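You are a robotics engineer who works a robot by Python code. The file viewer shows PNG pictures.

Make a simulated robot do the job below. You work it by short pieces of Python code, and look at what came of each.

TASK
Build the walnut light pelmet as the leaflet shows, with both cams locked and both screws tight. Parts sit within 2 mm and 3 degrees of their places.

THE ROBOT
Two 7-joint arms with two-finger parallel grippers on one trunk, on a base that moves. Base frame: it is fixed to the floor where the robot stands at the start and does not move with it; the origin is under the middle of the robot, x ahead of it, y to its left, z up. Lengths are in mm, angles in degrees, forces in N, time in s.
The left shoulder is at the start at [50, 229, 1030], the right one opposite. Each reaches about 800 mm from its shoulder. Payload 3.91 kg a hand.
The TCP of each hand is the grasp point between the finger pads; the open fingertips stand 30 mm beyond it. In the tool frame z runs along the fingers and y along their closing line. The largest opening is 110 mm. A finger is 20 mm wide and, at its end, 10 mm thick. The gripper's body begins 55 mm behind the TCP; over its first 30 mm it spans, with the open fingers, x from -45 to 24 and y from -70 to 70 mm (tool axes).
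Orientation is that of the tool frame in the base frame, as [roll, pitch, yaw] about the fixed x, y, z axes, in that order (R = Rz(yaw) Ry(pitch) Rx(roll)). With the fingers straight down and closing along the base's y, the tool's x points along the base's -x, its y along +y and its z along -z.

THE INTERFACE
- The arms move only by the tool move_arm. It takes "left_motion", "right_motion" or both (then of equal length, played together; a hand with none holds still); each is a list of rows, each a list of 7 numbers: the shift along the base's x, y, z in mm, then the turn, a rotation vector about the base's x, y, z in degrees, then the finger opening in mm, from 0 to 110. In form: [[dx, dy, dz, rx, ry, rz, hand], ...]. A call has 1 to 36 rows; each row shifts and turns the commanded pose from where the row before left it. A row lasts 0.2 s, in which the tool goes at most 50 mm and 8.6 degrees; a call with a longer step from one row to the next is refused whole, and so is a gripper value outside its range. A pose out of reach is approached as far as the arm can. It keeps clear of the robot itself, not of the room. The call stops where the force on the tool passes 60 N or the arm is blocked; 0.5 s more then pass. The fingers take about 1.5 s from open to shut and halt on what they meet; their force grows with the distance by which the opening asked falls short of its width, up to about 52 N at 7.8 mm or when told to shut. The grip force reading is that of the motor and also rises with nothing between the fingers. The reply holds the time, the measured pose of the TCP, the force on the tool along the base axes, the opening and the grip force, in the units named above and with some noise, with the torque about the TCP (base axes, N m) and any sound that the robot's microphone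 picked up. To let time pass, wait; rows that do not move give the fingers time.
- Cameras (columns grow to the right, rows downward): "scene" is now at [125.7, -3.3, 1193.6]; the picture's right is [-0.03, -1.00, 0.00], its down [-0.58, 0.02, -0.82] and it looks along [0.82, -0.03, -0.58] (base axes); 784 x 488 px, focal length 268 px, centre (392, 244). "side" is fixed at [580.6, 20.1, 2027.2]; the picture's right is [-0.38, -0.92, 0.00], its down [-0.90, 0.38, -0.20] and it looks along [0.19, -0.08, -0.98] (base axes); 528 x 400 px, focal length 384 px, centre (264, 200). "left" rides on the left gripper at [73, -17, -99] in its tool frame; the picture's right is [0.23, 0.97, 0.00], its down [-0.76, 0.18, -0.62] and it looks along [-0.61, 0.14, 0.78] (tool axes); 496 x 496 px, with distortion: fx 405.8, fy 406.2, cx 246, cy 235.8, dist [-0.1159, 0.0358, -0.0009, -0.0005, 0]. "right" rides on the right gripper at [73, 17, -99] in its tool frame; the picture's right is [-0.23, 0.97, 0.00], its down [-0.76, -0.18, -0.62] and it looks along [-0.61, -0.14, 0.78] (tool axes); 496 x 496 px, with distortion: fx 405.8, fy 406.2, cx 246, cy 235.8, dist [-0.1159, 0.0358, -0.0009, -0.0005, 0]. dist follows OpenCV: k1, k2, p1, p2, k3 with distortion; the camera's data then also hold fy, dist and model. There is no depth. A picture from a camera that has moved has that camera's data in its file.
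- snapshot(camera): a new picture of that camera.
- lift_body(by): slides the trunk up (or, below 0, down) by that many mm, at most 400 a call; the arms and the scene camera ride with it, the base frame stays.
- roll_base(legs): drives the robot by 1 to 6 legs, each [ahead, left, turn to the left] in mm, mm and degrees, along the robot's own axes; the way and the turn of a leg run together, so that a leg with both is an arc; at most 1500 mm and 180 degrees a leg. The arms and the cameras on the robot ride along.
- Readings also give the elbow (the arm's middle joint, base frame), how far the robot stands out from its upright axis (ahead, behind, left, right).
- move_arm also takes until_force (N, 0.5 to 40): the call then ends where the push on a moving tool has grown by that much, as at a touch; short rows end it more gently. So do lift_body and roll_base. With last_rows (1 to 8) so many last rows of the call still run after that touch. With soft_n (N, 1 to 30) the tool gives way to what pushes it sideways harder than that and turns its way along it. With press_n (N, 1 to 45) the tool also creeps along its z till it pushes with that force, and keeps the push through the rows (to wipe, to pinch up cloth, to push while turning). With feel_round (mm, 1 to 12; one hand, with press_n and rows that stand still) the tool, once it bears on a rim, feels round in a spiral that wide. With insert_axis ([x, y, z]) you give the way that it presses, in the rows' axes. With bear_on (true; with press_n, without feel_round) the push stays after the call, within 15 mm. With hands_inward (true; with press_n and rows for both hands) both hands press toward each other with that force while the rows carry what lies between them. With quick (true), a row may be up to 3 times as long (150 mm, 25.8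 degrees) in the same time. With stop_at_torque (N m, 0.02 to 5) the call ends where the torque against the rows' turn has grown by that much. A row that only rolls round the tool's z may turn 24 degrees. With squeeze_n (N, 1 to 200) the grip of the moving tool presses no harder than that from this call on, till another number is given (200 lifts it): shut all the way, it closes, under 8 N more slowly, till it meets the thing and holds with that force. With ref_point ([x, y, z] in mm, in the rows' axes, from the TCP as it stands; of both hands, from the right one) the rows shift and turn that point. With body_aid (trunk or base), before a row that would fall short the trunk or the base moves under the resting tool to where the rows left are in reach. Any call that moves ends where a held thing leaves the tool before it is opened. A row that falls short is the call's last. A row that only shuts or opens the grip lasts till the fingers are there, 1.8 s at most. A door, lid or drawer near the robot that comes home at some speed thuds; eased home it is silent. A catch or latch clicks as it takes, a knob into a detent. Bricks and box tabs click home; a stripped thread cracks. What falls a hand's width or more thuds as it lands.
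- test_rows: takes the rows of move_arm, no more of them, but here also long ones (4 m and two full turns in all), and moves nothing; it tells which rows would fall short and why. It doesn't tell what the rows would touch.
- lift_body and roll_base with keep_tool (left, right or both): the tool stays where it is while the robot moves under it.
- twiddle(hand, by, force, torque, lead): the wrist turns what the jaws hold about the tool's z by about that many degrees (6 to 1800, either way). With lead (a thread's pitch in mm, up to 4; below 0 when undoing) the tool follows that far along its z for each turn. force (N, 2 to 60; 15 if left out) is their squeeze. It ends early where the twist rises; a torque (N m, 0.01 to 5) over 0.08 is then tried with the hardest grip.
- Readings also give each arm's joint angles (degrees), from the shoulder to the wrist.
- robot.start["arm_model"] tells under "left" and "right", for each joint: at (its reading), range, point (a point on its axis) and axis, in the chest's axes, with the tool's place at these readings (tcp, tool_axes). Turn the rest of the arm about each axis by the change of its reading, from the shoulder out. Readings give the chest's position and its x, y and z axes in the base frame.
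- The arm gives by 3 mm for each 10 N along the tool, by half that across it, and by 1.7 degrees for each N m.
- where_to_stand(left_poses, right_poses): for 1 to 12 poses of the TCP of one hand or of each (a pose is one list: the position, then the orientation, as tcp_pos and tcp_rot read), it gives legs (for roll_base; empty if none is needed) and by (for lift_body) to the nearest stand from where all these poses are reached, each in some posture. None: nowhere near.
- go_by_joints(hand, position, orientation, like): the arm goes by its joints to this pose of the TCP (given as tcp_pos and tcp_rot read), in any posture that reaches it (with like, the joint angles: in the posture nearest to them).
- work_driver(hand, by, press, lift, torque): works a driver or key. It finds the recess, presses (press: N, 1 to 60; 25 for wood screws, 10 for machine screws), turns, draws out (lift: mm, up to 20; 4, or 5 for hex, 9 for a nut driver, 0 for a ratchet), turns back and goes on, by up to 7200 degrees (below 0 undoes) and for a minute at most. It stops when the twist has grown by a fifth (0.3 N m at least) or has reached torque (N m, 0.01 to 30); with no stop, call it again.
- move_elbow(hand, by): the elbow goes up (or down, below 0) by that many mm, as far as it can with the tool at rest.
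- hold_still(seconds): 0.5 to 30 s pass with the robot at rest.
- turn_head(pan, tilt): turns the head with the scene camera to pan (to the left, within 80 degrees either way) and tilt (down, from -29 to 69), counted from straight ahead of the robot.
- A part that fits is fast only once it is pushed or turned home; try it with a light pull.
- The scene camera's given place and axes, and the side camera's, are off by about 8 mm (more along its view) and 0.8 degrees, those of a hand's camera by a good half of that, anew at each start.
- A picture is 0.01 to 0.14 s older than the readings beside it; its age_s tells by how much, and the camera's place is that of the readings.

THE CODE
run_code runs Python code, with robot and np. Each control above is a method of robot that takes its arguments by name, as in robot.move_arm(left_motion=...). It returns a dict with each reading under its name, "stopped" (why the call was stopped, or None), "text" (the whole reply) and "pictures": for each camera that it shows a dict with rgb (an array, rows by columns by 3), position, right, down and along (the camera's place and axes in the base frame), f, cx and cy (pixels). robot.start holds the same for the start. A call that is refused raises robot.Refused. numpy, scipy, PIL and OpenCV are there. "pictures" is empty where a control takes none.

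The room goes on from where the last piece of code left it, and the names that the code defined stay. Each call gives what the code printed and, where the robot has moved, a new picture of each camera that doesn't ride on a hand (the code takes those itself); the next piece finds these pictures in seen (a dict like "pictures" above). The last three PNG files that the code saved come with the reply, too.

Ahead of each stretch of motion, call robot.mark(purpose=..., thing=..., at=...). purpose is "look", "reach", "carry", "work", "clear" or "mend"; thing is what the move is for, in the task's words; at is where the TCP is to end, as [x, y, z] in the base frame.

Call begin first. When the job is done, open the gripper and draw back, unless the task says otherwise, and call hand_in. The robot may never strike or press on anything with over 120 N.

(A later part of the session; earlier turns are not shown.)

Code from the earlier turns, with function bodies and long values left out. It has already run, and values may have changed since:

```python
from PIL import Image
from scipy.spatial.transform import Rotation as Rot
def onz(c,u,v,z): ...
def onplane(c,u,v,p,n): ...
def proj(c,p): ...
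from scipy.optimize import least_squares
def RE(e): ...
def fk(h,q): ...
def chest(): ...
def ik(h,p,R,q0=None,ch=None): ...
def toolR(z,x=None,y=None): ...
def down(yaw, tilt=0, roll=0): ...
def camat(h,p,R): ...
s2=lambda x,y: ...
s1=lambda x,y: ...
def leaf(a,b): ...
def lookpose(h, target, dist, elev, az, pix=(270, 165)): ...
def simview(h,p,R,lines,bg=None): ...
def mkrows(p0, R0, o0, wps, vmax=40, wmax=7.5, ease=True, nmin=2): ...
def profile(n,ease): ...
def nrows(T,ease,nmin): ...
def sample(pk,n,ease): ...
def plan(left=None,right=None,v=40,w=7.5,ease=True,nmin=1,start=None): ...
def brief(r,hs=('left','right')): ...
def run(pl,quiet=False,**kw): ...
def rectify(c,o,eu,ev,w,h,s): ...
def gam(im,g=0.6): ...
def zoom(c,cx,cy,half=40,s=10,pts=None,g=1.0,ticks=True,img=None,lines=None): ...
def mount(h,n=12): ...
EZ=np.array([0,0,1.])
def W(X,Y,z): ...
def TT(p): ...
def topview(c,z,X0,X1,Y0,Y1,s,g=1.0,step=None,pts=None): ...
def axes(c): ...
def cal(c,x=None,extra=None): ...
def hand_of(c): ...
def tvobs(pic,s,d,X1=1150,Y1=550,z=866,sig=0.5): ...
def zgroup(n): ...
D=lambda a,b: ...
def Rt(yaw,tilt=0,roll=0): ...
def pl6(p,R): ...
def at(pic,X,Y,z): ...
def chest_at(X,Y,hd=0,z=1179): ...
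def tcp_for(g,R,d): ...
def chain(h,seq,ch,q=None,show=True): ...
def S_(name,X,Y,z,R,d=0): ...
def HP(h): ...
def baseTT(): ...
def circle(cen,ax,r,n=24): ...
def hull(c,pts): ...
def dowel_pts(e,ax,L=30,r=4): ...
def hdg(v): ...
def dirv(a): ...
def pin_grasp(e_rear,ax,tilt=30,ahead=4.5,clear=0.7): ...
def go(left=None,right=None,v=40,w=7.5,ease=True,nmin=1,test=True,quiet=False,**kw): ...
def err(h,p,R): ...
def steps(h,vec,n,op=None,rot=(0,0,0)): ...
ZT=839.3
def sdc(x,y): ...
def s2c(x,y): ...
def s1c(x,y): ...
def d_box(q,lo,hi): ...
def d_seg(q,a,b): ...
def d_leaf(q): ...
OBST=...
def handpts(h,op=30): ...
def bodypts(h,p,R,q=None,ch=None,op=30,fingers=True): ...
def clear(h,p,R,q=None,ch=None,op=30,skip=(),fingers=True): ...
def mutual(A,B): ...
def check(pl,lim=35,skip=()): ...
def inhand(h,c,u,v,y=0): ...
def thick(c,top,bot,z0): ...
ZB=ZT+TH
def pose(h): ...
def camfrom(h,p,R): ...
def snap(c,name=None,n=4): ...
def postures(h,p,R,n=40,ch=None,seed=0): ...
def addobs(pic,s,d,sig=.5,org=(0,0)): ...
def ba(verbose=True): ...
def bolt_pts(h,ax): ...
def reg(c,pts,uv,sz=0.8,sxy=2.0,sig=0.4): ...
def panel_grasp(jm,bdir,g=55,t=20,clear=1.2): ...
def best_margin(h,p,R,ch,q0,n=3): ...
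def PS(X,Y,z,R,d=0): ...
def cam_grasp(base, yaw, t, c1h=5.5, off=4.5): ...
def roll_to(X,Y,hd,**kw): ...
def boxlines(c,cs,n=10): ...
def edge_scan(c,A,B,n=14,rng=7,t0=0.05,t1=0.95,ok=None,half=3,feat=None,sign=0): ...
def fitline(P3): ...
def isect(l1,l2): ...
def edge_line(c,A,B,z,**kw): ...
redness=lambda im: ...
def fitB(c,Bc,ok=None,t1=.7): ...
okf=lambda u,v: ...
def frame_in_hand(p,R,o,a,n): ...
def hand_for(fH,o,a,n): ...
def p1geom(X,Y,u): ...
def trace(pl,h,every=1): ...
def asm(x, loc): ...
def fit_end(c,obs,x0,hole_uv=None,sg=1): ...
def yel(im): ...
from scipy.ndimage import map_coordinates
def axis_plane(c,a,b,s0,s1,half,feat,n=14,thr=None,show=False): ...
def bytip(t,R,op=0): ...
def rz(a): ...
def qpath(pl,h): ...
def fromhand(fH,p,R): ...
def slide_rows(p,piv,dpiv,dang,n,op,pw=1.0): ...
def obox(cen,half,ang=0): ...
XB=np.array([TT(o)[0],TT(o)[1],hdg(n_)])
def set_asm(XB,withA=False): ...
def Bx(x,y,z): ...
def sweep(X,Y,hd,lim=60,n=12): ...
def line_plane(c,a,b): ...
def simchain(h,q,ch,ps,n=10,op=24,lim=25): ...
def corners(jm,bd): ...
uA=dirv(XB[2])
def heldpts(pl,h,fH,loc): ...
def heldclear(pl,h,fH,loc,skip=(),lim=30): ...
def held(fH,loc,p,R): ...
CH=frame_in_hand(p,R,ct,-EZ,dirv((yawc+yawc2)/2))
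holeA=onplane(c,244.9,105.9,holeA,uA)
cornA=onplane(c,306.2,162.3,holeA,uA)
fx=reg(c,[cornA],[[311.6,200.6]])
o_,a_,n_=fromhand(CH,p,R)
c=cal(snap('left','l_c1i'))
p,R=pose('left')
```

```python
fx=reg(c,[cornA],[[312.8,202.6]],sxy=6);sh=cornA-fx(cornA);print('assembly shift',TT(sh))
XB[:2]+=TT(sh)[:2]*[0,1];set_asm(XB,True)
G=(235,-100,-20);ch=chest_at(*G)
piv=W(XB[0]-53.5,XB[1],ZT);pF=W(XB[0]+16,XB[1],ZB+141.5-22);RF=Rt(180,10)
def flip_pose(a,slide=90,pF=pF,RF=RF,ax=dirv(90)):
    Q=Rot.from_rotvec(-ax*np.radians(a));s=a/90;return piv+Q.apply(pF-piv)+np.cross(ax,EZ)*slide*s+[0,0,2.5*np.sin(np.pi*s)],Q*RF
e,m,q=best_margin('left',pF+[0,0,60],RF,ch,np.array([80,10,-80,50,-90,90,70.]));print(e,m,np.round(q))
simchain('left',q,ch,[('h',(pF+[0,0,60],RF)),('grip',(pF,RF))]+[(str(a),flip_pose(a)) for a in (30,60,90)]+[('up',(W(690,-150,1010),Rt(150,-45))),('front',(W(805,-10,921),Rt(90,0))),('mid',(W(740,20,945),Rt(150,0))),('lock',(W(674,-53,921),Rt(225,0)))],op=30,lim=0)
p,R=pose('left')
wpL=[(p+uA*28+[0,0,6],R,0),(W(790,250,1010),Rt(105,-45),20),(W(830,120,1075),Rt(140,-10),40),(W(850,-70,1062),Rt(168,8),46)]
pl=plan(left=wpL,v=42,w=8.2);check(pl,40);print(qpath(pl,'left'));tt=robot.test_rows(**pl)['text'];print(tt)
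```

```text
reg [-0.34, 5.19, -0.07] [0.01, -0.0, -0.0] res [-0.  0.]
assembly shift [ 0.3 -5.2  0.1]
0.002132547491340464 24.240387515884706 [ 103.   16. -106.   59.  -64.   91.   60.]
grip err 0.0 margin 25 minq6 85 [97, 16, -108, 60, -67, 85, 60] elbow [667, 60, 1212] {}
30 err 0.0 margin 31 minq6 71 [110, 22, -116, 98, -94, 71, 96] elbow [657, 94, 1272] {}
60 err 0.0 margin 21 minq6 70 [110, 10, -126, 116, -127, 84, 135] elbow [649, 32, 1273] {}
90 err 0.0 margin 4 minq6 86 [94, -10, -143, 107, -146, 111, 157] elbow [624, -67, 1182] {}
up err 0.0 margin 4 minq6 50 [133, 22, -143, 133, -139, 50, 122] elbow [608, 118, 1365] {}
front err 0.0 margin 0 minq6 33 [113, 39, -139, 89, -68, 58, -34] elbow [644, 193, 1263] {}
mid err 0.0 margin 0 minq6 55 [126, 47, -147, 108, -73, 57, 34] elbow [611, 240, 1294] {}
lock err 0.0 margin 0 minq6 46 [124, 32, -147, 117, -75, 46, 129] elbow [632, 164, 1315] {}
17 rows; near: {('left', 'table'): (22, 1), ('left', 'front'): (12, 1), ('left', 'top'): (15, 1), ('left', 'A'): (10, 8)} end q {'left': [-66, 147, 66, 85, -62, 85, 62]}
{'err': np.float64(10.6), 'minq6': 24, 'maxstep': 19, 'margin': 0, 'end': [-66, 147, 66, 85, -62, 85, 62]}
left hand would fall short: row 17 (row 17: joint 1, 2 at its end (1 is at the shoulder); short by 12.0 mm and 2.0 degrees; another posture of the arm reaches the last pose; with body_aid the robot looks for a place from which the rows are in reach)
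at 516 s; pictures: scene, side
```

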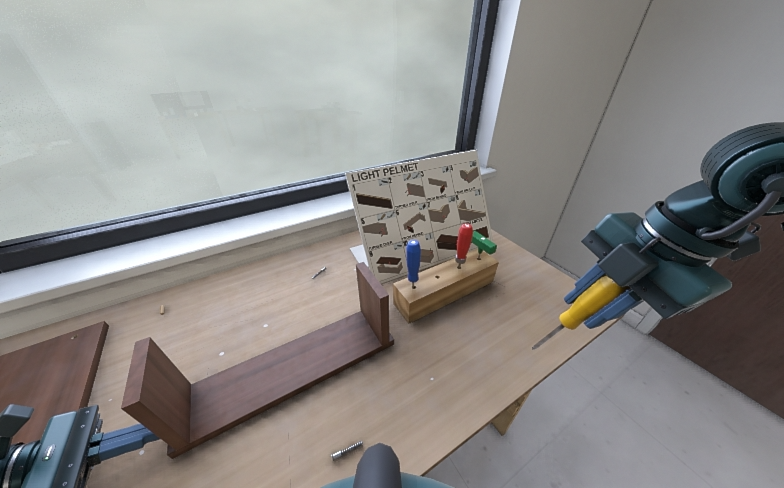

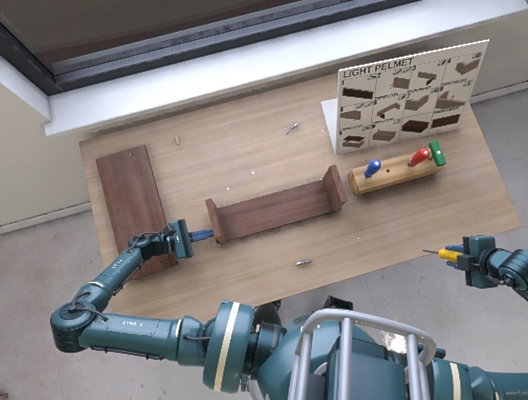

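```python
cands=[[(p+uA*28+[0,0,6],R,0),(W(860,255,925),Rt(100,-50),20),(W(915,170,975),Rt(125,-20),30),(W(885,30,1055),Rt(155,0),40),(W(850,-70,1062),Rt(168,8),46)],
[(p+uA*28+[0,0,6],R,0),(W(850,255,935),Rt(100,-45),20),(W(900,150,1020),Rt(135,-10),30),(W(850,-70,1062),Rt(168,8),46)]]
for wpL in cands:
    pl=plan(left=wpL,v=42,w=8.2);check(pl,40);print(qpath(pl,'left'));tt=robot.test_rows(**pl)['text'];print(tt)
trace(pl,'left',2)
```

```text
18 rows; near: {('left', 'table'): (22, 1), ('left', 'front'): (12, 1), ('left', 'top'): (15, 1), ('left', 'A'): (13, 1)} end q {'left': [89, 33, -77, 83, -85, 106, 67]}
{'err': np.float64(0.0), 'minq6': 42, 'maxstep': 22, 'margin': 9, 'end': [89, 33, -77, 83, -85, 106, 67]}
every row is in reach
18 rows; near: {('left', 'table'): (22, 1), ('left', 'front'): (12, 1), ('left', 'top'): (15, 1), ('left', 'A'): (14, 1)} end q {'left': [86, 32, -71, 83, -88, 109, 67]}
{'err': np.float64(0.0), 'minq6': 44, 'maxstep': 22, 'margin': 6, 'end': [86, 32, -71, 83, -88, 109, 67]}
every row is in reach
1 0.0 [  72  100 -123  102    4   53 -140] elbow [ 590  490 1184]
3 0.0 [  69  104 -110  103  -10   49 -120] elbow [ 572  496 1197]
5 0.0 [ 63 104 -91 104 -35  45 -88] elbow [ 580  493 1207]
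7 0.0 [ 59 101 -76 111 -64  46 -45] elbow [ 595  487 1208]
9 0.0 [ 63  92 -68 113 -84  63 -11] elbow [ 636  469 1185]
11 0.0 [ 71  78 -65 108 -93  86  10] elbow [ 694  425 1163]
13 0.0 [ 79  63 -68 104 -94  98  32] elbow [ 745  361 1158]
15 0.0 [ 83  47 -70  96 -92 105  52] elbow [ 780  284 1161]
17 0.0 [ 85  34 -71  85 -89 109  65] elbow [ 792  214 1168]
18 0.0 [ 86  32 -71  83 -88 109  67] elbow [ 792  202 1169]
at 516 s; pictures: scene, side
```

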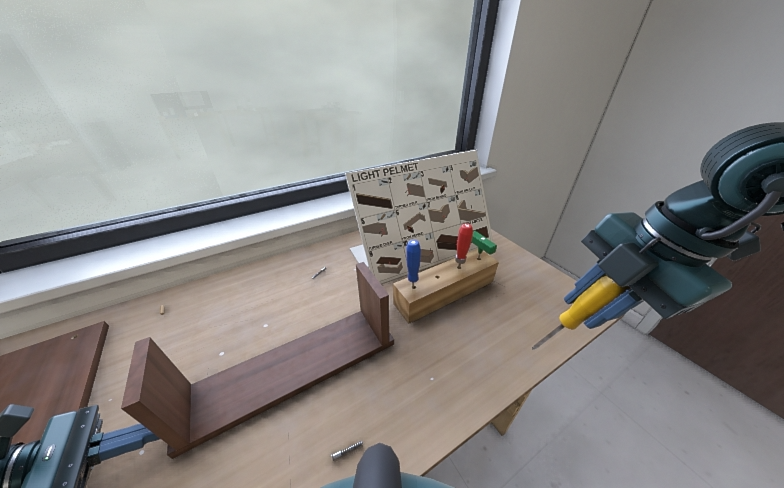

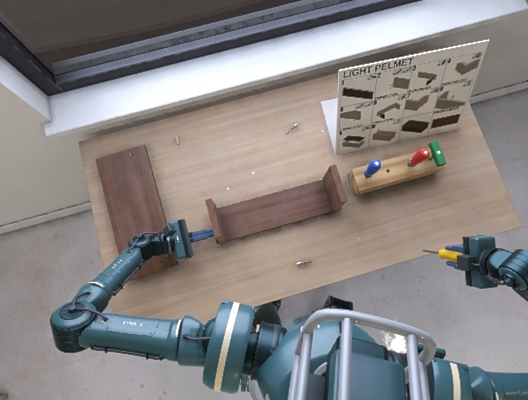

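```python
robot.mark(purpose="clear",thing="second cam",at=[float(x) for x in W(850,-70,1062)])
r=go(left=[(p+uA*28+[0,0,6],R,10)],v=20,quiet=True,test=False)
c=cal(snap('left','l_c1j'));hA2=holeA+sh
u_,v_=proj(c,hA2);Image.fromarray(zoom(c,u_,v_+20,(90,60),6,lines=[proj(c,circle(hA2,uA,7.6))],g=.6)).save('a.png')
pl=plan(left=cands[1][1:],v=42,w=8.2);check(pl,30);print(qpath(pl,'left'));tt=robot.test_rows(**pl)['text'];print(tt)
if 'short' not in tt:
    r=run(pl)
    robot.mark(purpose="reach",thing="first end panel, to stand the assembly up",at=[float(x) for x in pF])
    if sweep(*G)>20: r=roll_to(*G)
    c=cal(snap('left','l_F1'));x=np.r_[XB,0];topB=asm(x,[[-9,-53.5,141.5],[9,-53.5,141.5],[9,53.5,141.5],[-9,53.5,141.5],[-9,-53.5,141.5]])
    Image.fromarray(zoom(c,248,248,248,2,lines=[proj(c,topB)])).save('b.png');print(TT(pose('left')[0]))
```

```text
zoom origin 160 68 scale 6
17 rows; near: {('left', 'top'): (21, 1), ('left', 'A'): (19, 8)} end q {'left': [87, 32, -73, 83, -87, 108, 67]}
{'err': np.float64(0.0), 'minq6': 44, 'maxstep': 22, 'margin': 7, 'end': [87, 32, -73, 83, -87, 108, 67]}
every row is in reach
t=521.1 stopped=None
 left: p=[836.3, -165.8, 1063.4] r=[-179.9, 7.7, -18.6] F=[-0.1, -0.6, 0.1] T=[0.01, 0.02, -0.01] open=45.9 grip=0.0 q=[91.9, 32.8, -80.1, 82.8, -82.5, 104.2, 67.3]
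 >> left joints allow a turn about the tool's z of: [240.0, -100.0] | stops so far: 1
sweep {('left', 'B'): (45, 1.0)}
t=523.3 stopped=None
 left: p=[743.2, -199.8, 1063.2] r=[-179.9, 7.8, -10.7] F=[0.2, 1.1, 0.0] T=[-0.01, 0.03, -0.01] open=45.9 grip=0.0 q=[91.8, 32.9, -80.1, 82.9, -82.5, 104.2, 67.2]
 right: p=[409.8, -523.8, 1090.3] r=[-168.3, 8.2, -98.4] F=[0.0, 0.1, 0.0] T=[0.03, 0.02, -0.01] open=26.4 grip=52.2 q=[97.5, 79.6, -77.5, 130.2, -75.9, 89.9, 125.6]
 >> stops so far: 1
base (array([235., -96.]), -19.7)
zoom origin 0 0 scale 2
[ 760.4 -114.  1063.5]
at 523 s; pictures: scene, side, a.png, b.png
```

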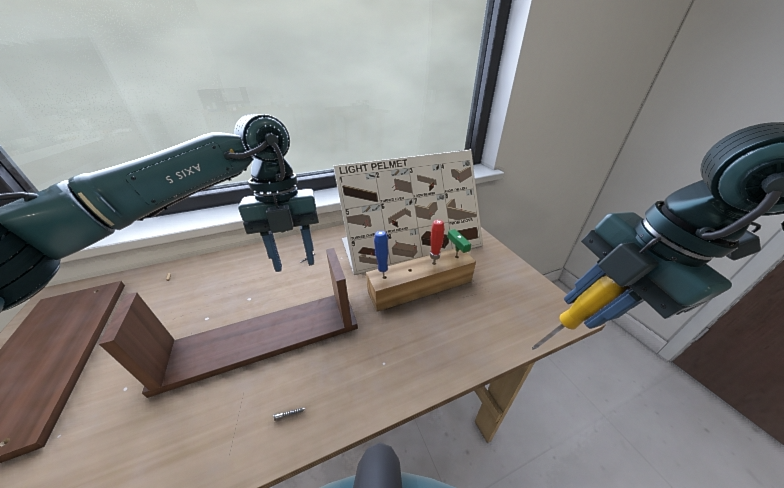

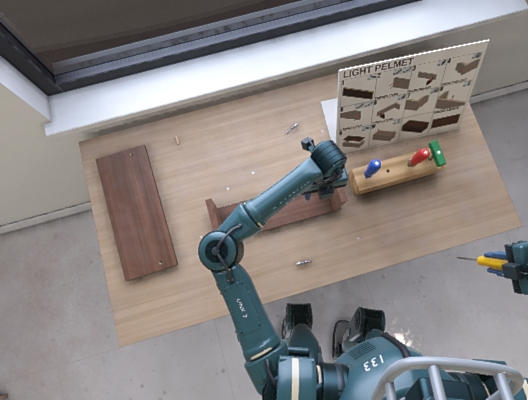

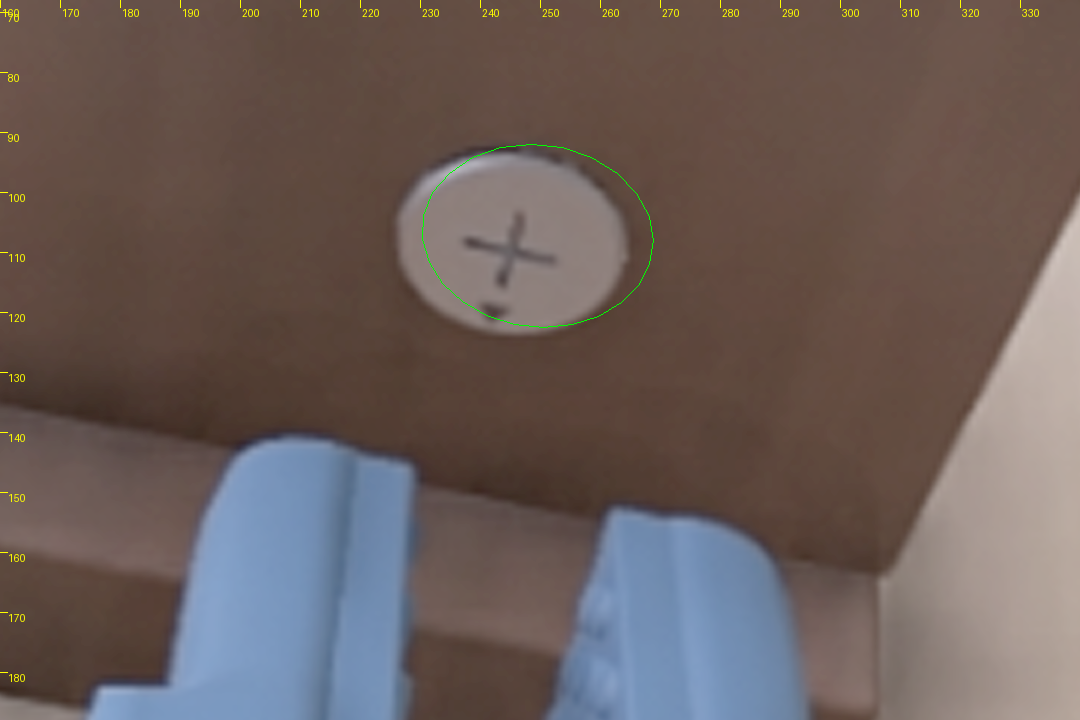

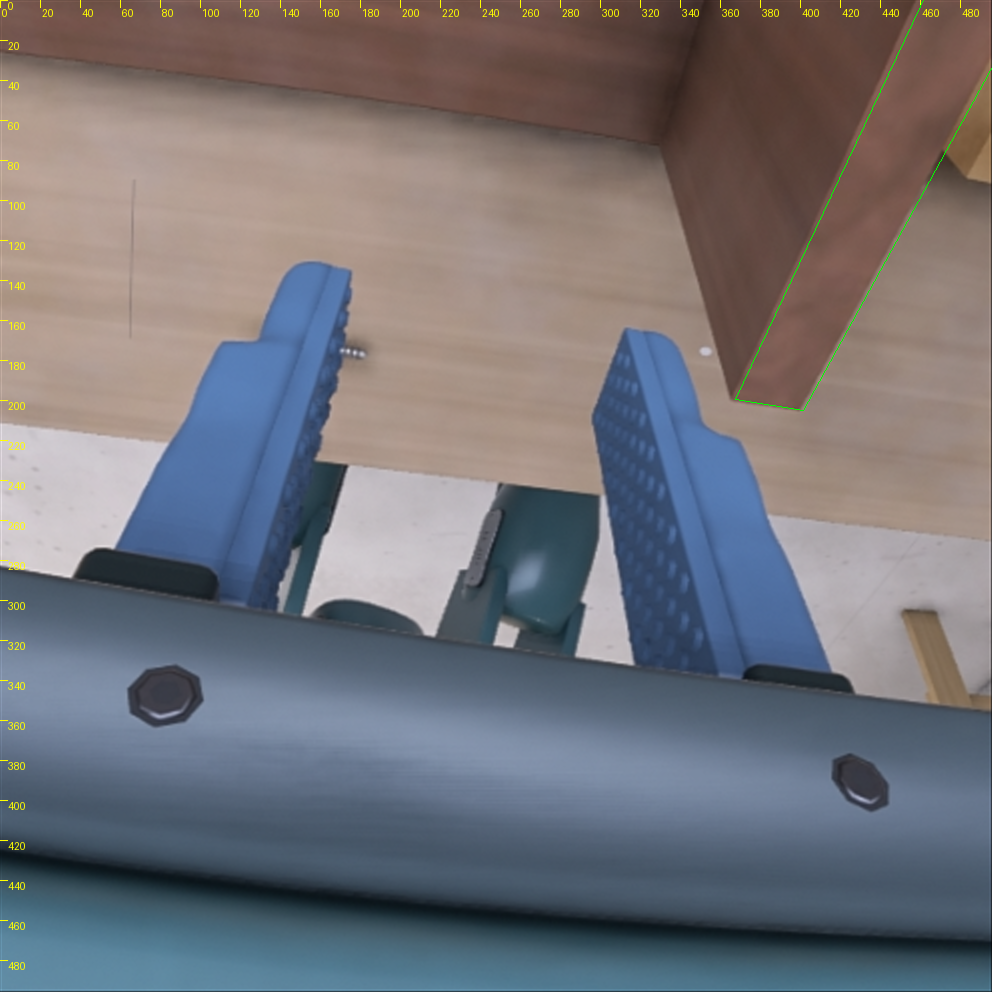

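```python
XB[:2]=TT(onz(c,384,202.5,ZB+141.5)-dirv(XB[2]+90)*53.5)[:2];print(XB);set_asm(XB,True)
uA=dirv(XB[2]);bot=dirv(XB[2]+90);oB=W(XB[0],XB[1],ZB)
piv=oB+bot*53.5-[0,0,18]
for t0,slide in ((10,90),(15,90),(18,100)):
    pF=oB-bot*16+[0,0,141.5-22];RF=Rt(XB[2]+90,t0)
    def flip_pose(a):
        Q=Rot.from_rotvec(-uA*np.radians(a));s=a/90;return piv+Q.apply(pF-piv)-bot*slide*s+[0,0,2.5*np.sin(np.pi*s)],Q*RF
    wpL=[(pF+[0,0,62],RF,44),(pF,RF,44)]+[(*flip_pose(a),44) for a in range(10,91,10)]
    pl=plan(left=wpL,v=40,w=6);check(pl,40,skip=('B','A','front'));print(qpath(pl,'left'),robot.test_rows(**pl)['text'])
trace(pl,'left',3)
```

```text
[ 778.4 -188.7   89.8]
21 rows; near: {('left', 'table'): (35, 21), ('left', 'blue'): (21, 5)} end q {'left': [87, -2, -136, 106, -157, 115, 147]}
{'err': np.float64(0.0), 'minq6': 90, 'maxstep': 12, 'margin': 0, 'end': [87, -2, -136, 106, -157, 115, 147]} every row is in reach
21 rows; near: {('left', 'blue'): (21, 5)} end q {'left': [82, 5, -128, 108, -164, 114, 137]}
{'err': np.float64(0.0), 'minq6': 90, 'maxstep': 15, 'margin': 0, 'end': [82, 5, -128, 108, -164, 114, 137]} every row is in reach
21 rows; near: {('left', 'blue'): (21, 5)} end q {'left': [82, 8, -125, 109, -164, 111, 134]}
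{'err': np.float64(0.0), 'minq6': 90, 'maxstep': 18, 'margin': 0, 'end': [82, 8, -125, 109, -164, 111, 134]} every row is in reach
1 0.0 [ 92  30 -80  79 -82 104  66] elbow [ 667  140 1193]
4 0.0 [ 87  13 -82  48 -82 104  57] elbow [ 664   44 1170]
7 0.0 [ 87  20 -85  71 -90  95  70] elbow [ 668   85 1165]
10 0.0 [  89   25  -88   92 -104   90   86] elbow [ 669  110 1175]
13 0.0 [  89   25  -95  107 -123   92  103] elbow [ 669  108 1174]
16 0.0 [  87   20 -105  114 -143   99  117] elbow [ 668   83 1158]
19 0.0 [  82   12 -119  112 -161  109  129] elbow [ 659   42 1130]
21 0.0 [  82    8 -125  109 -164  111  134] elbow [ 654   21 1126]
at 523 s; pictures: scene, side
```

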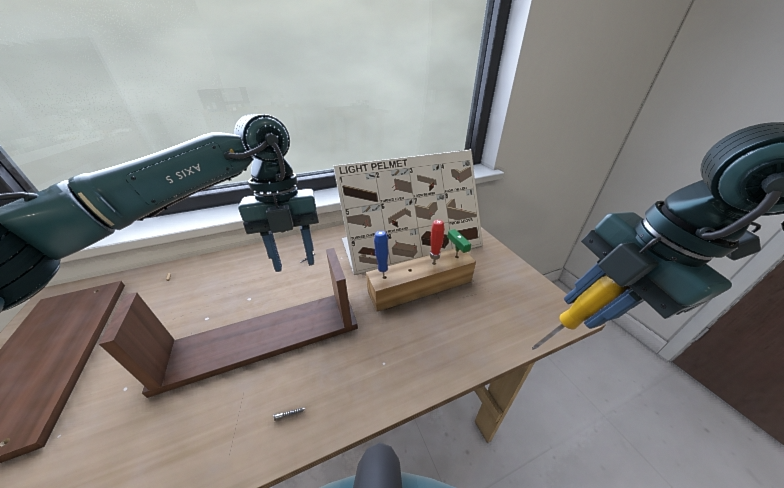

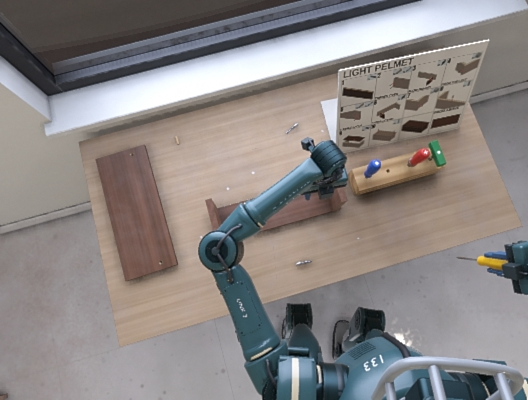

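```python
t0,slide=27,95
pF=oB-bot*22+[0,0,141.5-17];RF=Rt(XB[2]+90,t0)
wpL=[(pF+[0,0,58],RF,44),(pF,RF,44)]+[(*flip_pose(a),44) for a in range(10,91,10)]
pl=plan(left=wpL,v=40,w=6);check(pl,40,skip=('A','front'));print(qpath(pl,'left'),robot.test_rows(**pl)['text'])
hp=handpts('left',44)[:-16];X_=TT(RF.apply(hp[:,:3])+pF);print('body to B',(OBST['B'](X_)-hp[:,3]).min())
pl=plan(left=wpL[:2],v=32,w=6,nmin=6);r=run(pl);err('left',pF,RF)
c=cal(snap('left','l_F2'));x=np.r_[XB,0];topB=asm(x,[[-9,-53.5,141.5],[9,-53.5,141.5],[9,53.5,141.5],[-9,53.5,141.5],[-9,-53.5,141.5]])
Image.fromarray(zoom(c,248,248,248,2,lines=[proj(c,np.linspace(topB[i],topB[i+1],8)) for i in range(4)])).save('b.png')
```

```text
22 rows; near: {('left', 'blue'): (25, 6), ('left', 'B'): (13, 16)} end q {'left': [81, 12, -118, 113, -159, 108, 129]}
{'err': np.float64(0.0), 'minq6': 91, 'maxstep': 20, 'margin': 3, 'end': [81, 12, -118, 113, -159, 108, 129]} every row is in reach
body to B 25.811724107174186
t=525.2 stopped=None
 left: p=[774.0, -278.5, 982.6] r=[-179.8, 26.8, -6.6] F=[0.5, 0.0, -0.4] T=[0.0, -0.03, -0.02] open=44.0 grip=0.1 q=[86.8, 4.4, -88.6, 27.7, -73.9, 107.3, 45.3]
 >> left joints allow a turn about the tool's z of: [210.0, -130.0] | stops so far: 1
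left err T [0.09, -0.16, 0.94] rot [0.15, -0.25, -0.04]
zoom origin 0 0 scale 2
at 525 s; pictures: scene, side, b.png
```

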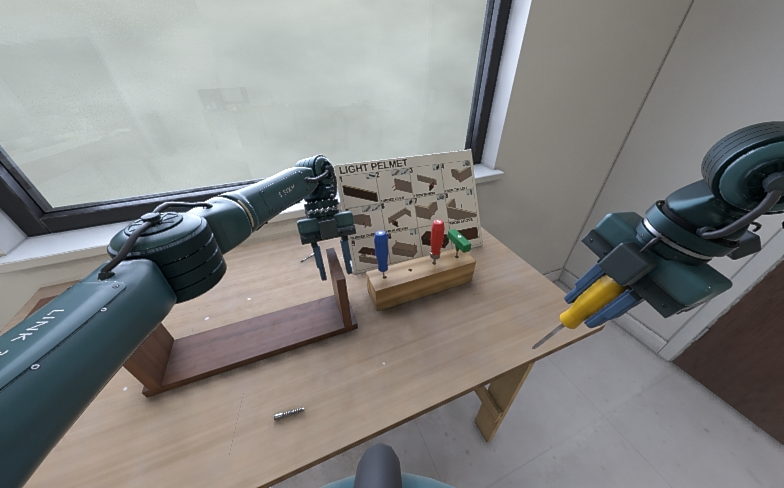

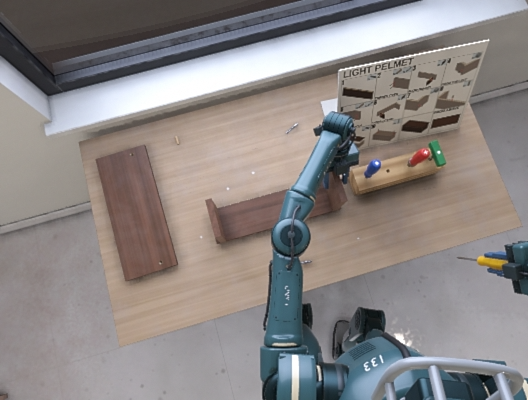

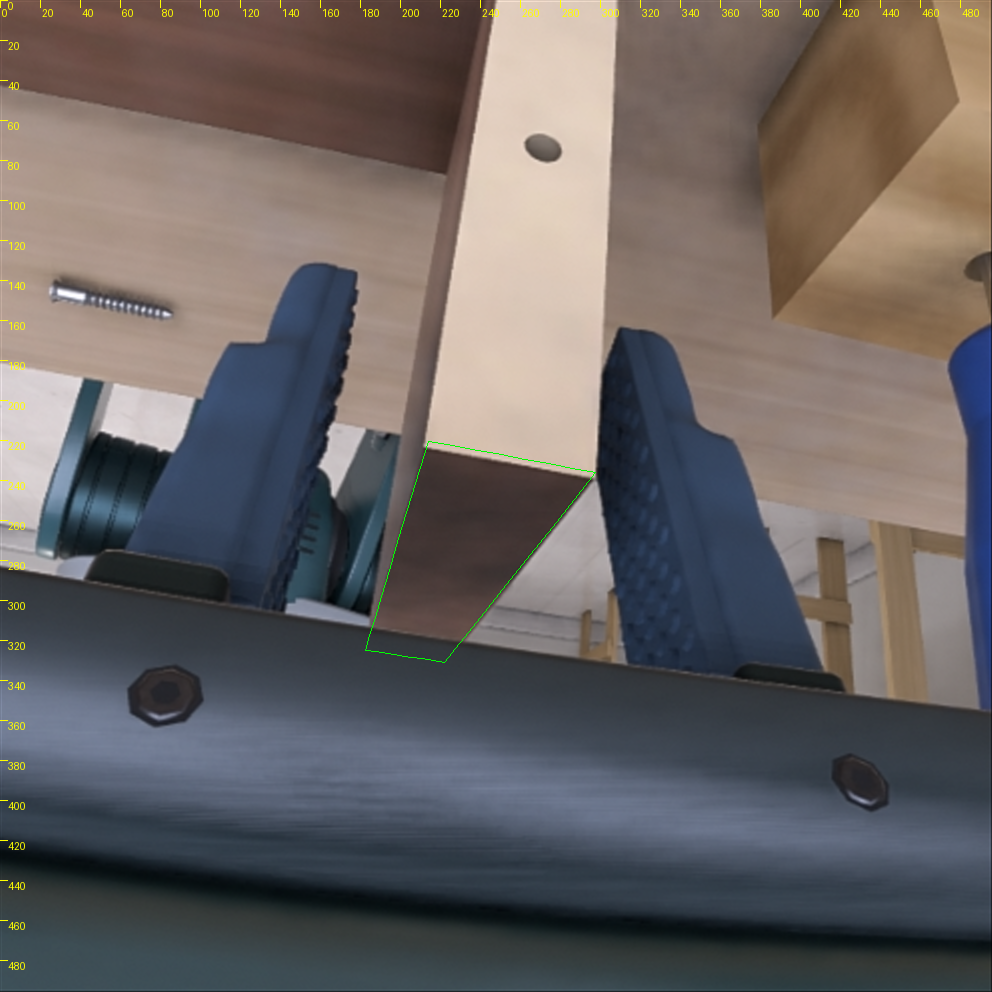

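```python
ph=onplane(c,271.5,74,oB-bot*53.5,bot);cb=onplane(c,254.5,231,oB-bot*53.5,bot);print('pilot hole: from back edge',(cb-ph)[2],'edge z',cb[2]-ZB,'lateral',(ph-oB)@uA)
robot.mark(purpose="work",thing="stand the assembly on its bottom edge",at=[float(x) for x in flip_pose(90)[0]])
r=run({'left_motion':steps('left',[0,0,0],2,0)},squeeze_n=200)
pF,RF=pose('left')
def rows_from(ps,op):
    return [[float(x) for x in np.r_[b[0]-a[0],(b[1]*a[1].inv()).as_rotvec(degrees=True),op]] for a,b in zip(ps[:-1],ps[1:])]
angs=[0,2,6,11,17,23,28,31]
r=run({'left_motion':rows_from([flip_pose(a) for a in angs],0)})
err('left',*flip_pose(31))
c=cal(snap('left','l_F3'));Image.fromarray(zoom(c,248,248,248,2)).save('b.png')
```

```text
pilot hole: from back edge 45.84385086823431 edge z 142.13795718607287 lateral 0.19601811533479388
t=526.1 stopped=None
 left: p=[772.8, -278.5, 982.0] r=[179.9, 27.0, -6.8] F=[0.7, 1.5, 0.3] T=[0.07, -0.01, 0.0] open=17.4 grip=52.1 q=[86.9, 4.6, -88.5, 27.9, -73.8, 107.3, 45.3]
 >> left joints allow a turn about the tool's z of: [210.0, -130.0] | stops so far: 1
t=527.9 stopped=None
 left: p=[720.3, -273.1, 999.5] r=[180.0, -2.6, -5.3] F=[-3.4, -0.7, -0.4] T=[0.23, 0.67, 0.7] open=17.5 grip=51.9 q=[93.0, 23.7, -92.6, 84.8, -89.6, 88.4, 81.9]
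 >> left joints allow a turn about the tool's z of: [250.0, -90.0] | stops so far: 1
left err T [-1.49, -1.02, -2.67] rot [0.12, 1.47, 1.48]
zoom origin 0 0 scale 2
at 528 s; pictures: scene, side, b.png
```

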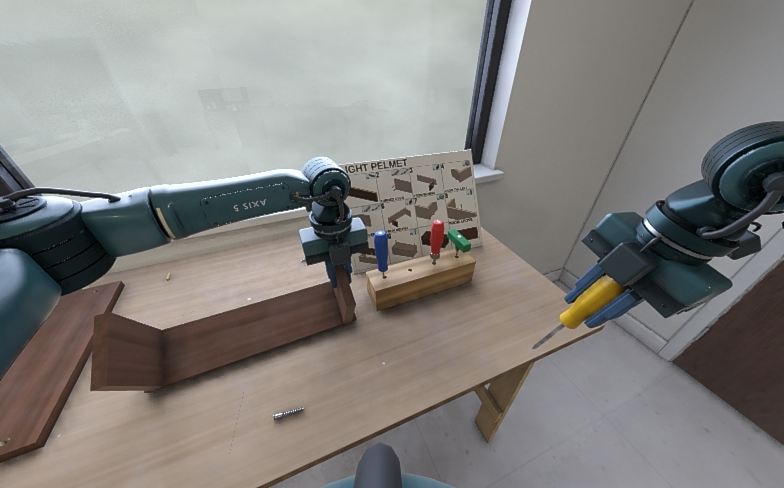

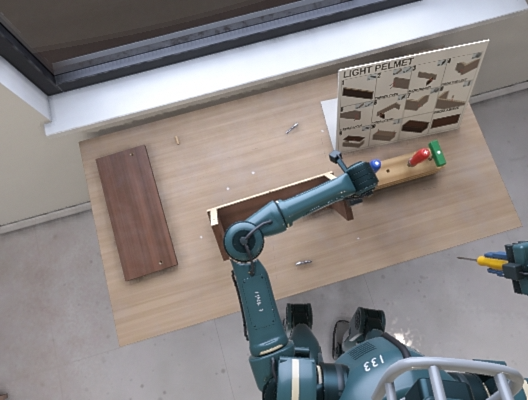

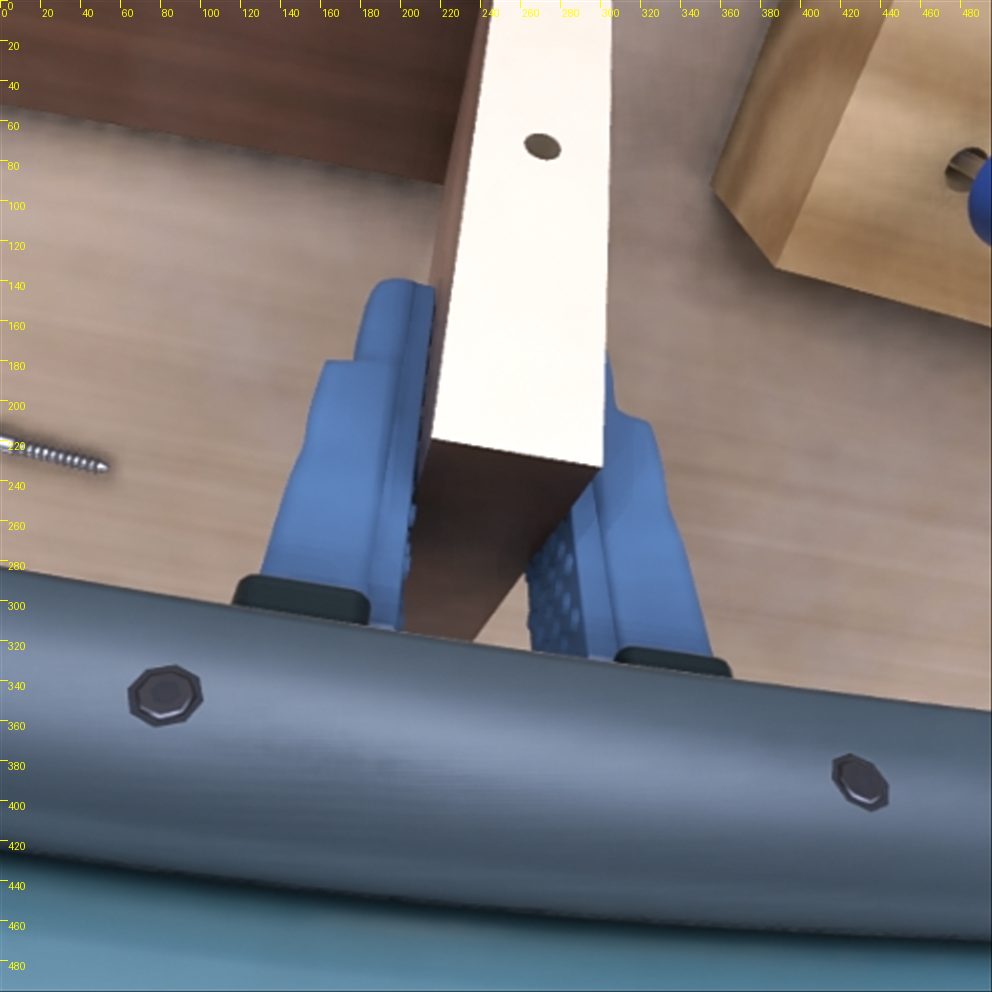

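```python
angs=[31,34,39,45,51,57,63,69,75,80,84,86.5,87.5]
pl={'left_motion':rows_from([flip_pose(a) for a in angs],0)};print(robot.test_rows(**pl)['text'])
r=run(pl);err('left',*flip_pose(87.5))
c=cal(snap('left','l_F4'));Image.fromarray(zoom(c,248,248,248,2)).save('b.png')
cs=cal(snap('scene'));Image.fromarray(zoom(cs,230,340,(150,80),4,g=.7)).save('a.png')
```

```text
every row is in reach
t=530.5 stopped=None
 left: p=[650.0, -264.1, 922.2] r=[-179.2, -61.7, -6.6] F=[-4.3, -0.2, 3.6] T=[0.37, -0.5, 0.68] open=17.5 grip=51.7 q=[90.4, 6.6, -124.4, 113.0, -147.7, 104.1, 138.0]
 >> left joints allow a turn about the tool's z of: [330.0, -50.0] | stops so far: 1
left err T [-1.4, -0.46, 1.75] rot [0.12, -1.22, 0.92]
zoom origin 0 0 scale 2
zoom origin 80 260 scale 4
at 531 s; pictures: scene, side, b.png, a.png
```

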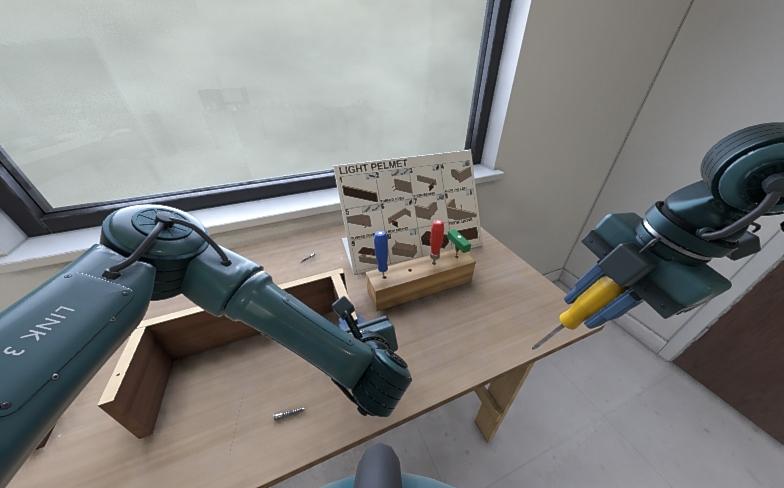

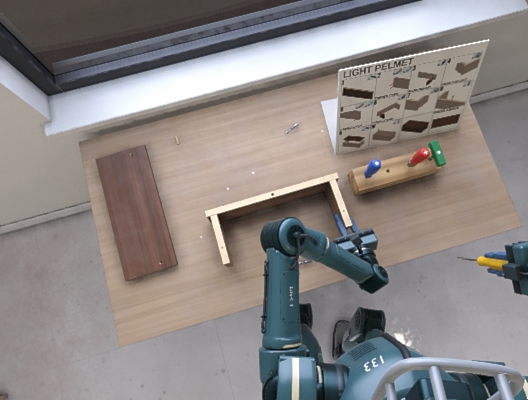

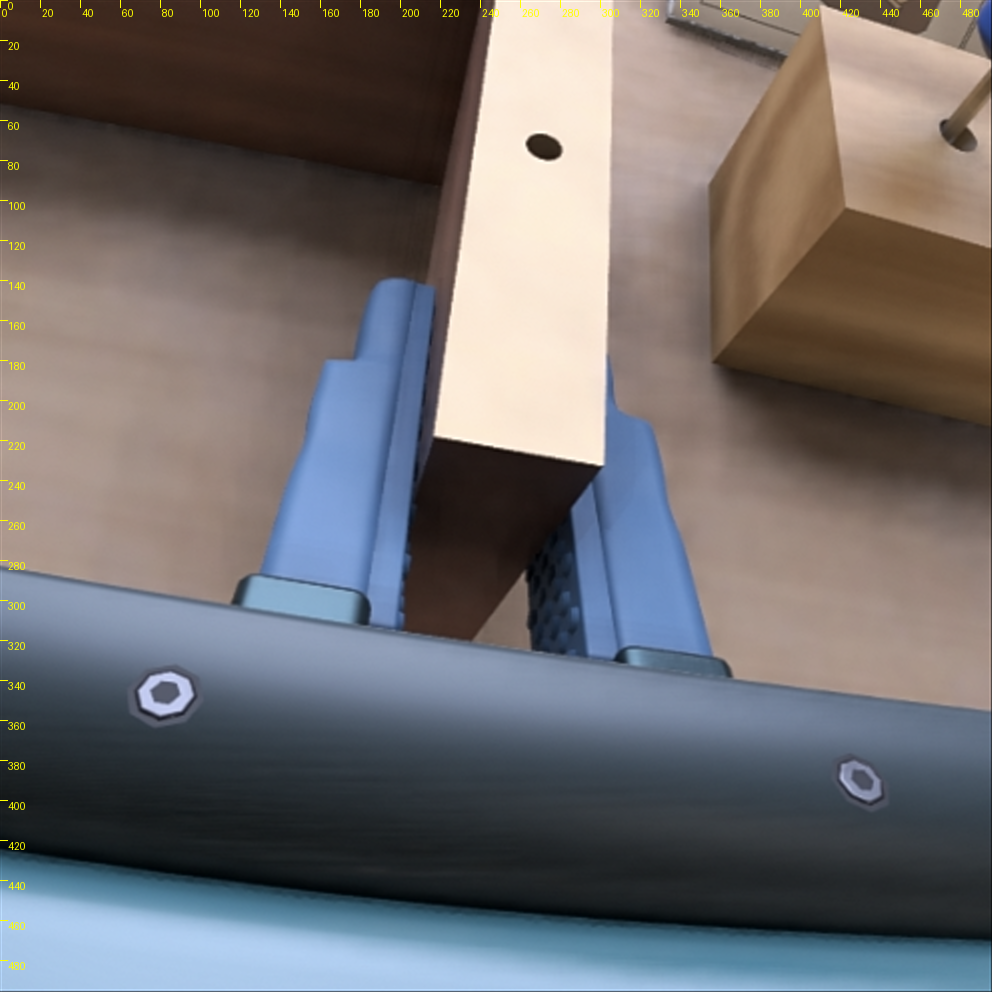

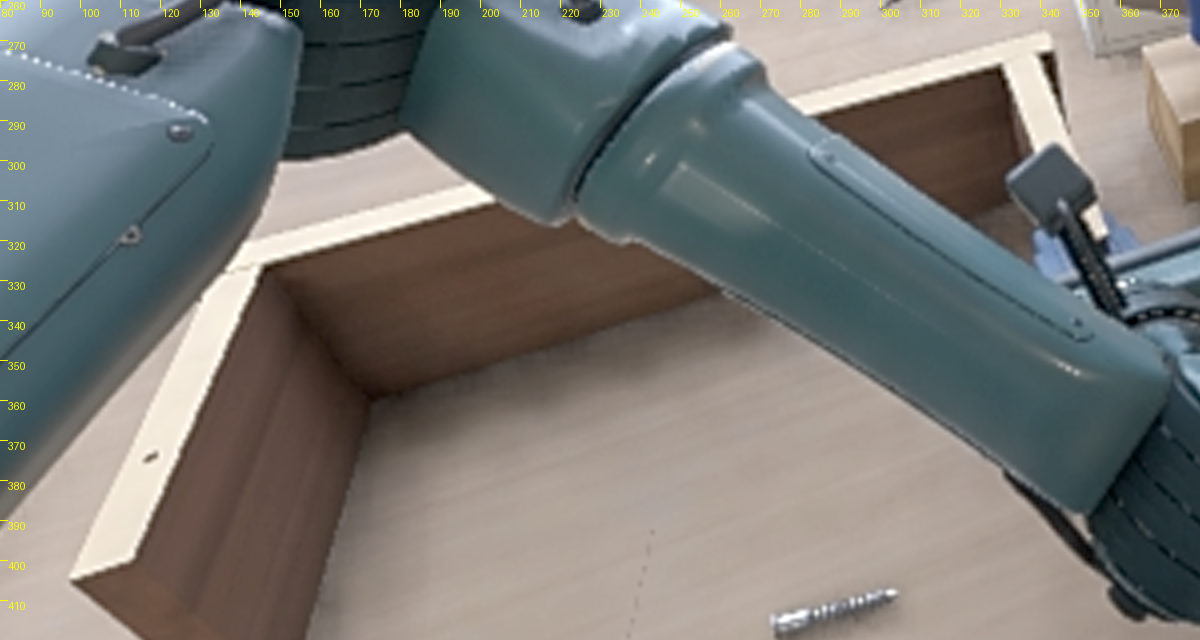

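```python
rr=rows_from([flip_pose(87.5),flip_pose(89.6)],0)[0];rr[0]-=2.5;rr[5]+=1.2
r=run({'left_motion':[rr,[0,0,0,0,0,0,0],[0,0,0,0,0,0,46]]})
ZU=ZT+107
def Up(U,loc):
    loc=np.atleast_2d(loc);return np.squeeze(W(U[0],U[1],ZT)+np.outer(loc[:,0],dirv(U[2]))+np.outer(loc[:,1],dirv(U[2]+90))+np.outer(loc[:,2],EZ))
UOUT=np.array([[-199.8,-9],[199.8,-9],[199.8,9],[187.85,9],[187.85,150.5],[169.85,150.5],[169.85,9],[-169.85,9],[-169.85,150.5],[-187.85,150.5],[-187.85,9],[-199.8,9],[-199.8,-9]]);UOUT=np.c_[UOUT,np.full(len(UOUT),107.)]
def set_U(U):
    for k in ('front','A','B'):OBST.pop(k,None)
    OBST['front']=obox(TT(Up(U,[0,0,53.5])),[199.8,9,53.5],U[2]);OBST['A']=obox(TT(Up(U,[178.85,79.75,53.5])),[9,70.75,53.5],U[2]);OBST['B']=obox(TT(Up(U,[-178.85,79.75,53.5])),[9,70.75,53.5],U[2])
def bright(im): return im.astype(float).mean(2)
def fitU(cams,U0,segs=None,half=5,show=True,z=107.):
    # centre lines of the bright raw top edges
    segs=segs or [((-190,0),(190,0)),((178.85,20),(178.85,145)),((-178.85,20),(-178.85,145))];obs=[]
    for c_ in cams:
        F=bright(c_['rgb'])
        for a,b in segs:
            a=np.array(a,float);b=np.array(b,float);t=(b-a)/np.linalg.norm(b-a);n=np.array([-t[1],t[0]])
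            for s_ in np.linspace(0,1,int(np.linalg.norm(b-a)/10)):
                w=np.arange(-24,24.01,.25);loc=a+(b-a)*s_+np.outer(w,n);P=Up(U0,np.c_[loc,np.full(len(w),z)]);uv=proj(c_,P)
                if uv.min()<2 or uv[:,0].max()>F.shape[1]-3 or uv[:,1].max()>F.shape[0]-3: continue
                v=map_coordinates(F,[uv[:,1],uv[:,0]],order=1);g=np.gradient(v);i,j=g.argmax(),g.argmin()
                if 15<w[j]-w[i]<21 and v[(i+j)//2]>170: obs.append(((P[i]+P[j])/2,a,n))
    def f(U):
        u,b_=dirv(U[2]),dirv(U[2]+90);o=W(U[0],U[1],0);return [(np.array([(P-o)@u,(P-o)@b_])-a)@n for P,a,n in obs]
    s=least_squares(f,U0,loss='soft_l1',f_scale=.5);print('U',np.round(s.x,2).tolist(),len(obs),'rms',round(np.std(s.fun),2));return s.x
sd=cal(snap('side'));cs=cal(snap('scene'))
U=np.array([806.,-10,92.]);U=fitU([sd],U);U=fitU([sd],U);Us=fitU([cs],U)
u_,v_=proj(sd,Up(U,[0,70,107]));Image.fromarray(zoom(sd,u_,v_,(90,55),7,lines=[proj(sd,Up(U,UOUT))])).save('a.png')
```

```text
t=531.6 stopped=None
 left: p=[649.0, -265.1, 916.2] r=[179.2, -62.7, -5.0] F=[0.4, -0.1, -0.4] T=[0.01, -0.01, 0.0] open=45.7 grip=0.0 q=[89.2, 5.8, -125.3, 112.3, -149.3, 104.8, 139.5]
 >> left joints allow a turn about the tool's z of: [330.0, -40.0] | stops so far: 1
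U [801.88, -7.8, 91.15] 58 rms 0.56
U [801.68, -7.76, 91.12] 59 rms 0.54
U [801.65, -7.36, 91.15] 32 rms 0.86
zoom origin 190 164 scale 7
at 532 s; pictures: scene, side, a.png
```

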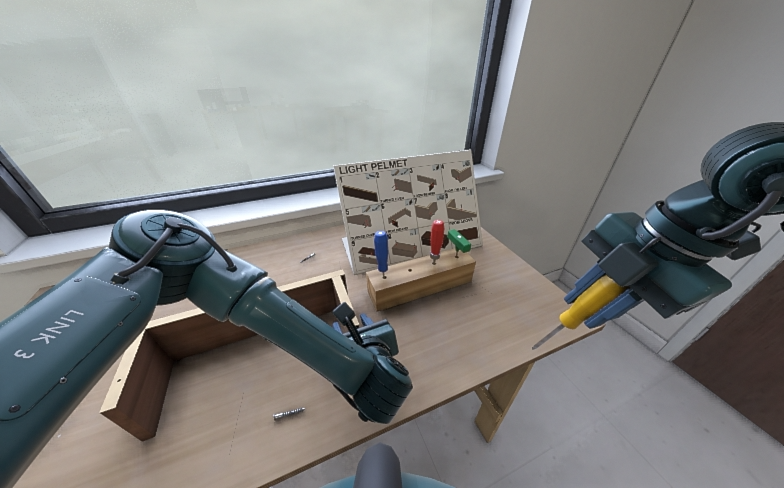

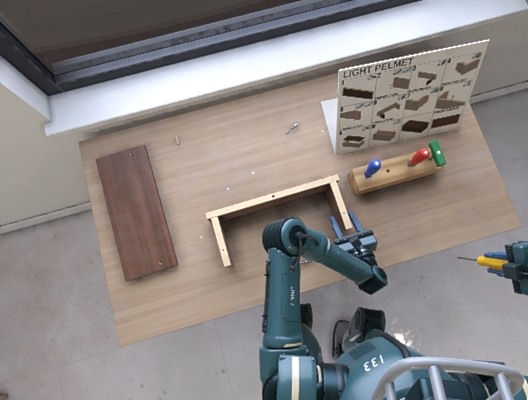

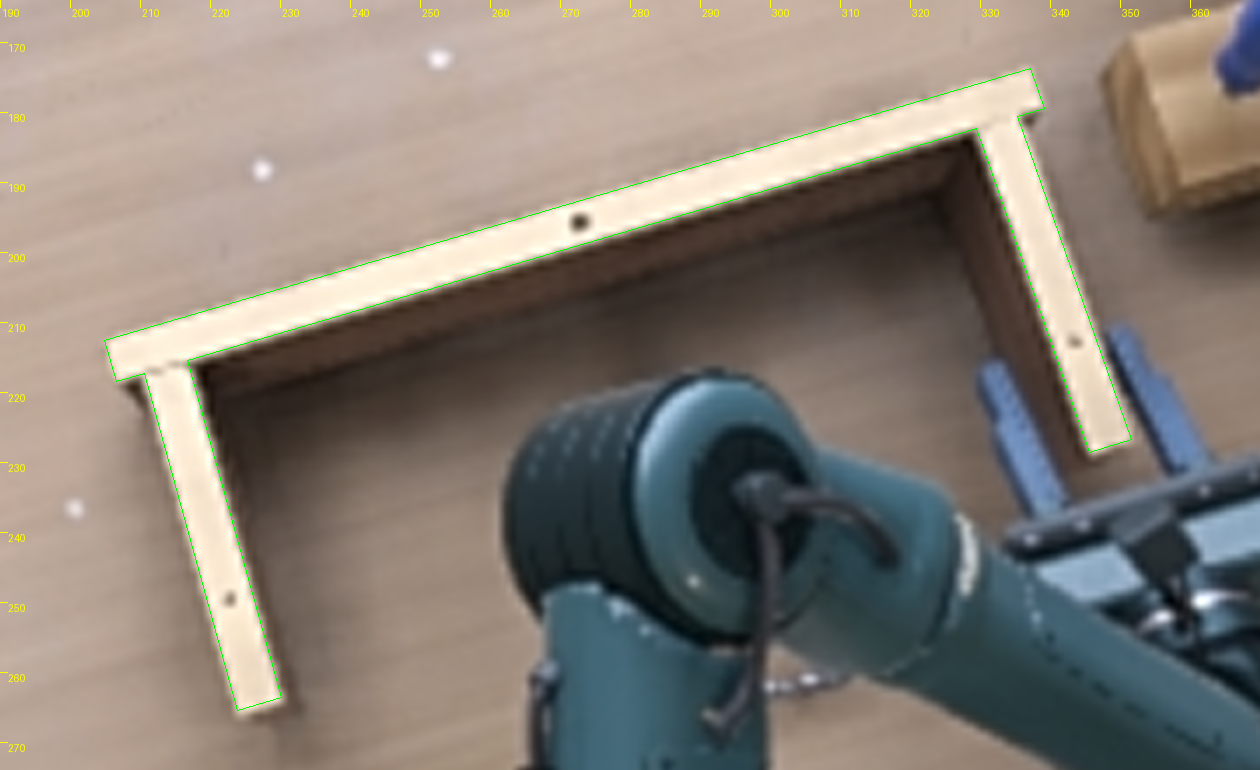

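```python
set_U(U);p,R=pose('left')
pU=Up(U,[0,0,107-25]);RU=Rt(U[2],0)
wpL=[(p+W(-8,0,45),Rt(178,-55),46),(W(700,-130,1010),Rt(150,-25),46),(pU+[0,0,72],RU,46),(pU,RU,44)]
pl=plan(left=wpL,v=38,w=8);check(pl,30);print(qpath(pl,'left'));tt=robot.test_rows(**pl)['text'];print(tt)
UPTS=np.vstack([np.c_[np.linspace(UOUT[i,:2],UOUT[i+1,:2],8),np.full(8,z)] for i in range(len(UOUT)-1) for z in (0,50,107)])
def Upath(keys,n):
    keys=np.array(keys,float);from scipy.interpolate import PchipInterpolator
    cost=np.r_[0,np.cumsum(np.maximum(np.linalg.norm(np.diff(keys[:,[0,1,3]],axis=0),axis=1)/30,np.abs(np.diff(keys[:,2]))/6.5))]
    s=np.linspace(0,1,n+1);s=.5*s+.5*(s*s*(3-2*s));return PchipInterpolator(cost,keys)(s*cost[-1])
def Uclear(path,lim=40):
    o={}
    for k,f in OBST.items():
        if k in ('front','A','B','table'): continue
        d=[f(TT(Up(u[:3],UPTS))+[0,0,u[3]]).min() for u in path];o[k]=(round(min(d)),int(np.argmin(d)))
    print('U near',{k:v for k,v in o.items() if v[0]<lim},'min X',round(min(TT(Up(u[:3],UPTS))[:,0].min() for u in path)))
OBST['screw1']=obox([599,-50,ZT+5],[27,5,5],86)
UL=np.array([674,-55,225.])
path=Upath([[*U,0],[U[0]-3,U[1]+3,U[2],22],[765,25,130,28],[715,-5,180,28],[*UL,22],[*UL,4]],34);Uclear(path)
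```

```text
19 rows; near: {('left', 'front'): (13, 19), ('left', 'B'): (2, 4)} end q {'left': [98, 47, -114, 90, -84, 72, -29]}
{'err': np.float64(0.0), 'minq6': 66, 'maxstep': 14, 'margin': 10, 'end': [98, 47, -114, 90, -84, 72, -29]}
every row is in reach
U near {'screw1': (18, 27)} min X 506
at 532 s; pictures: scene, side
```

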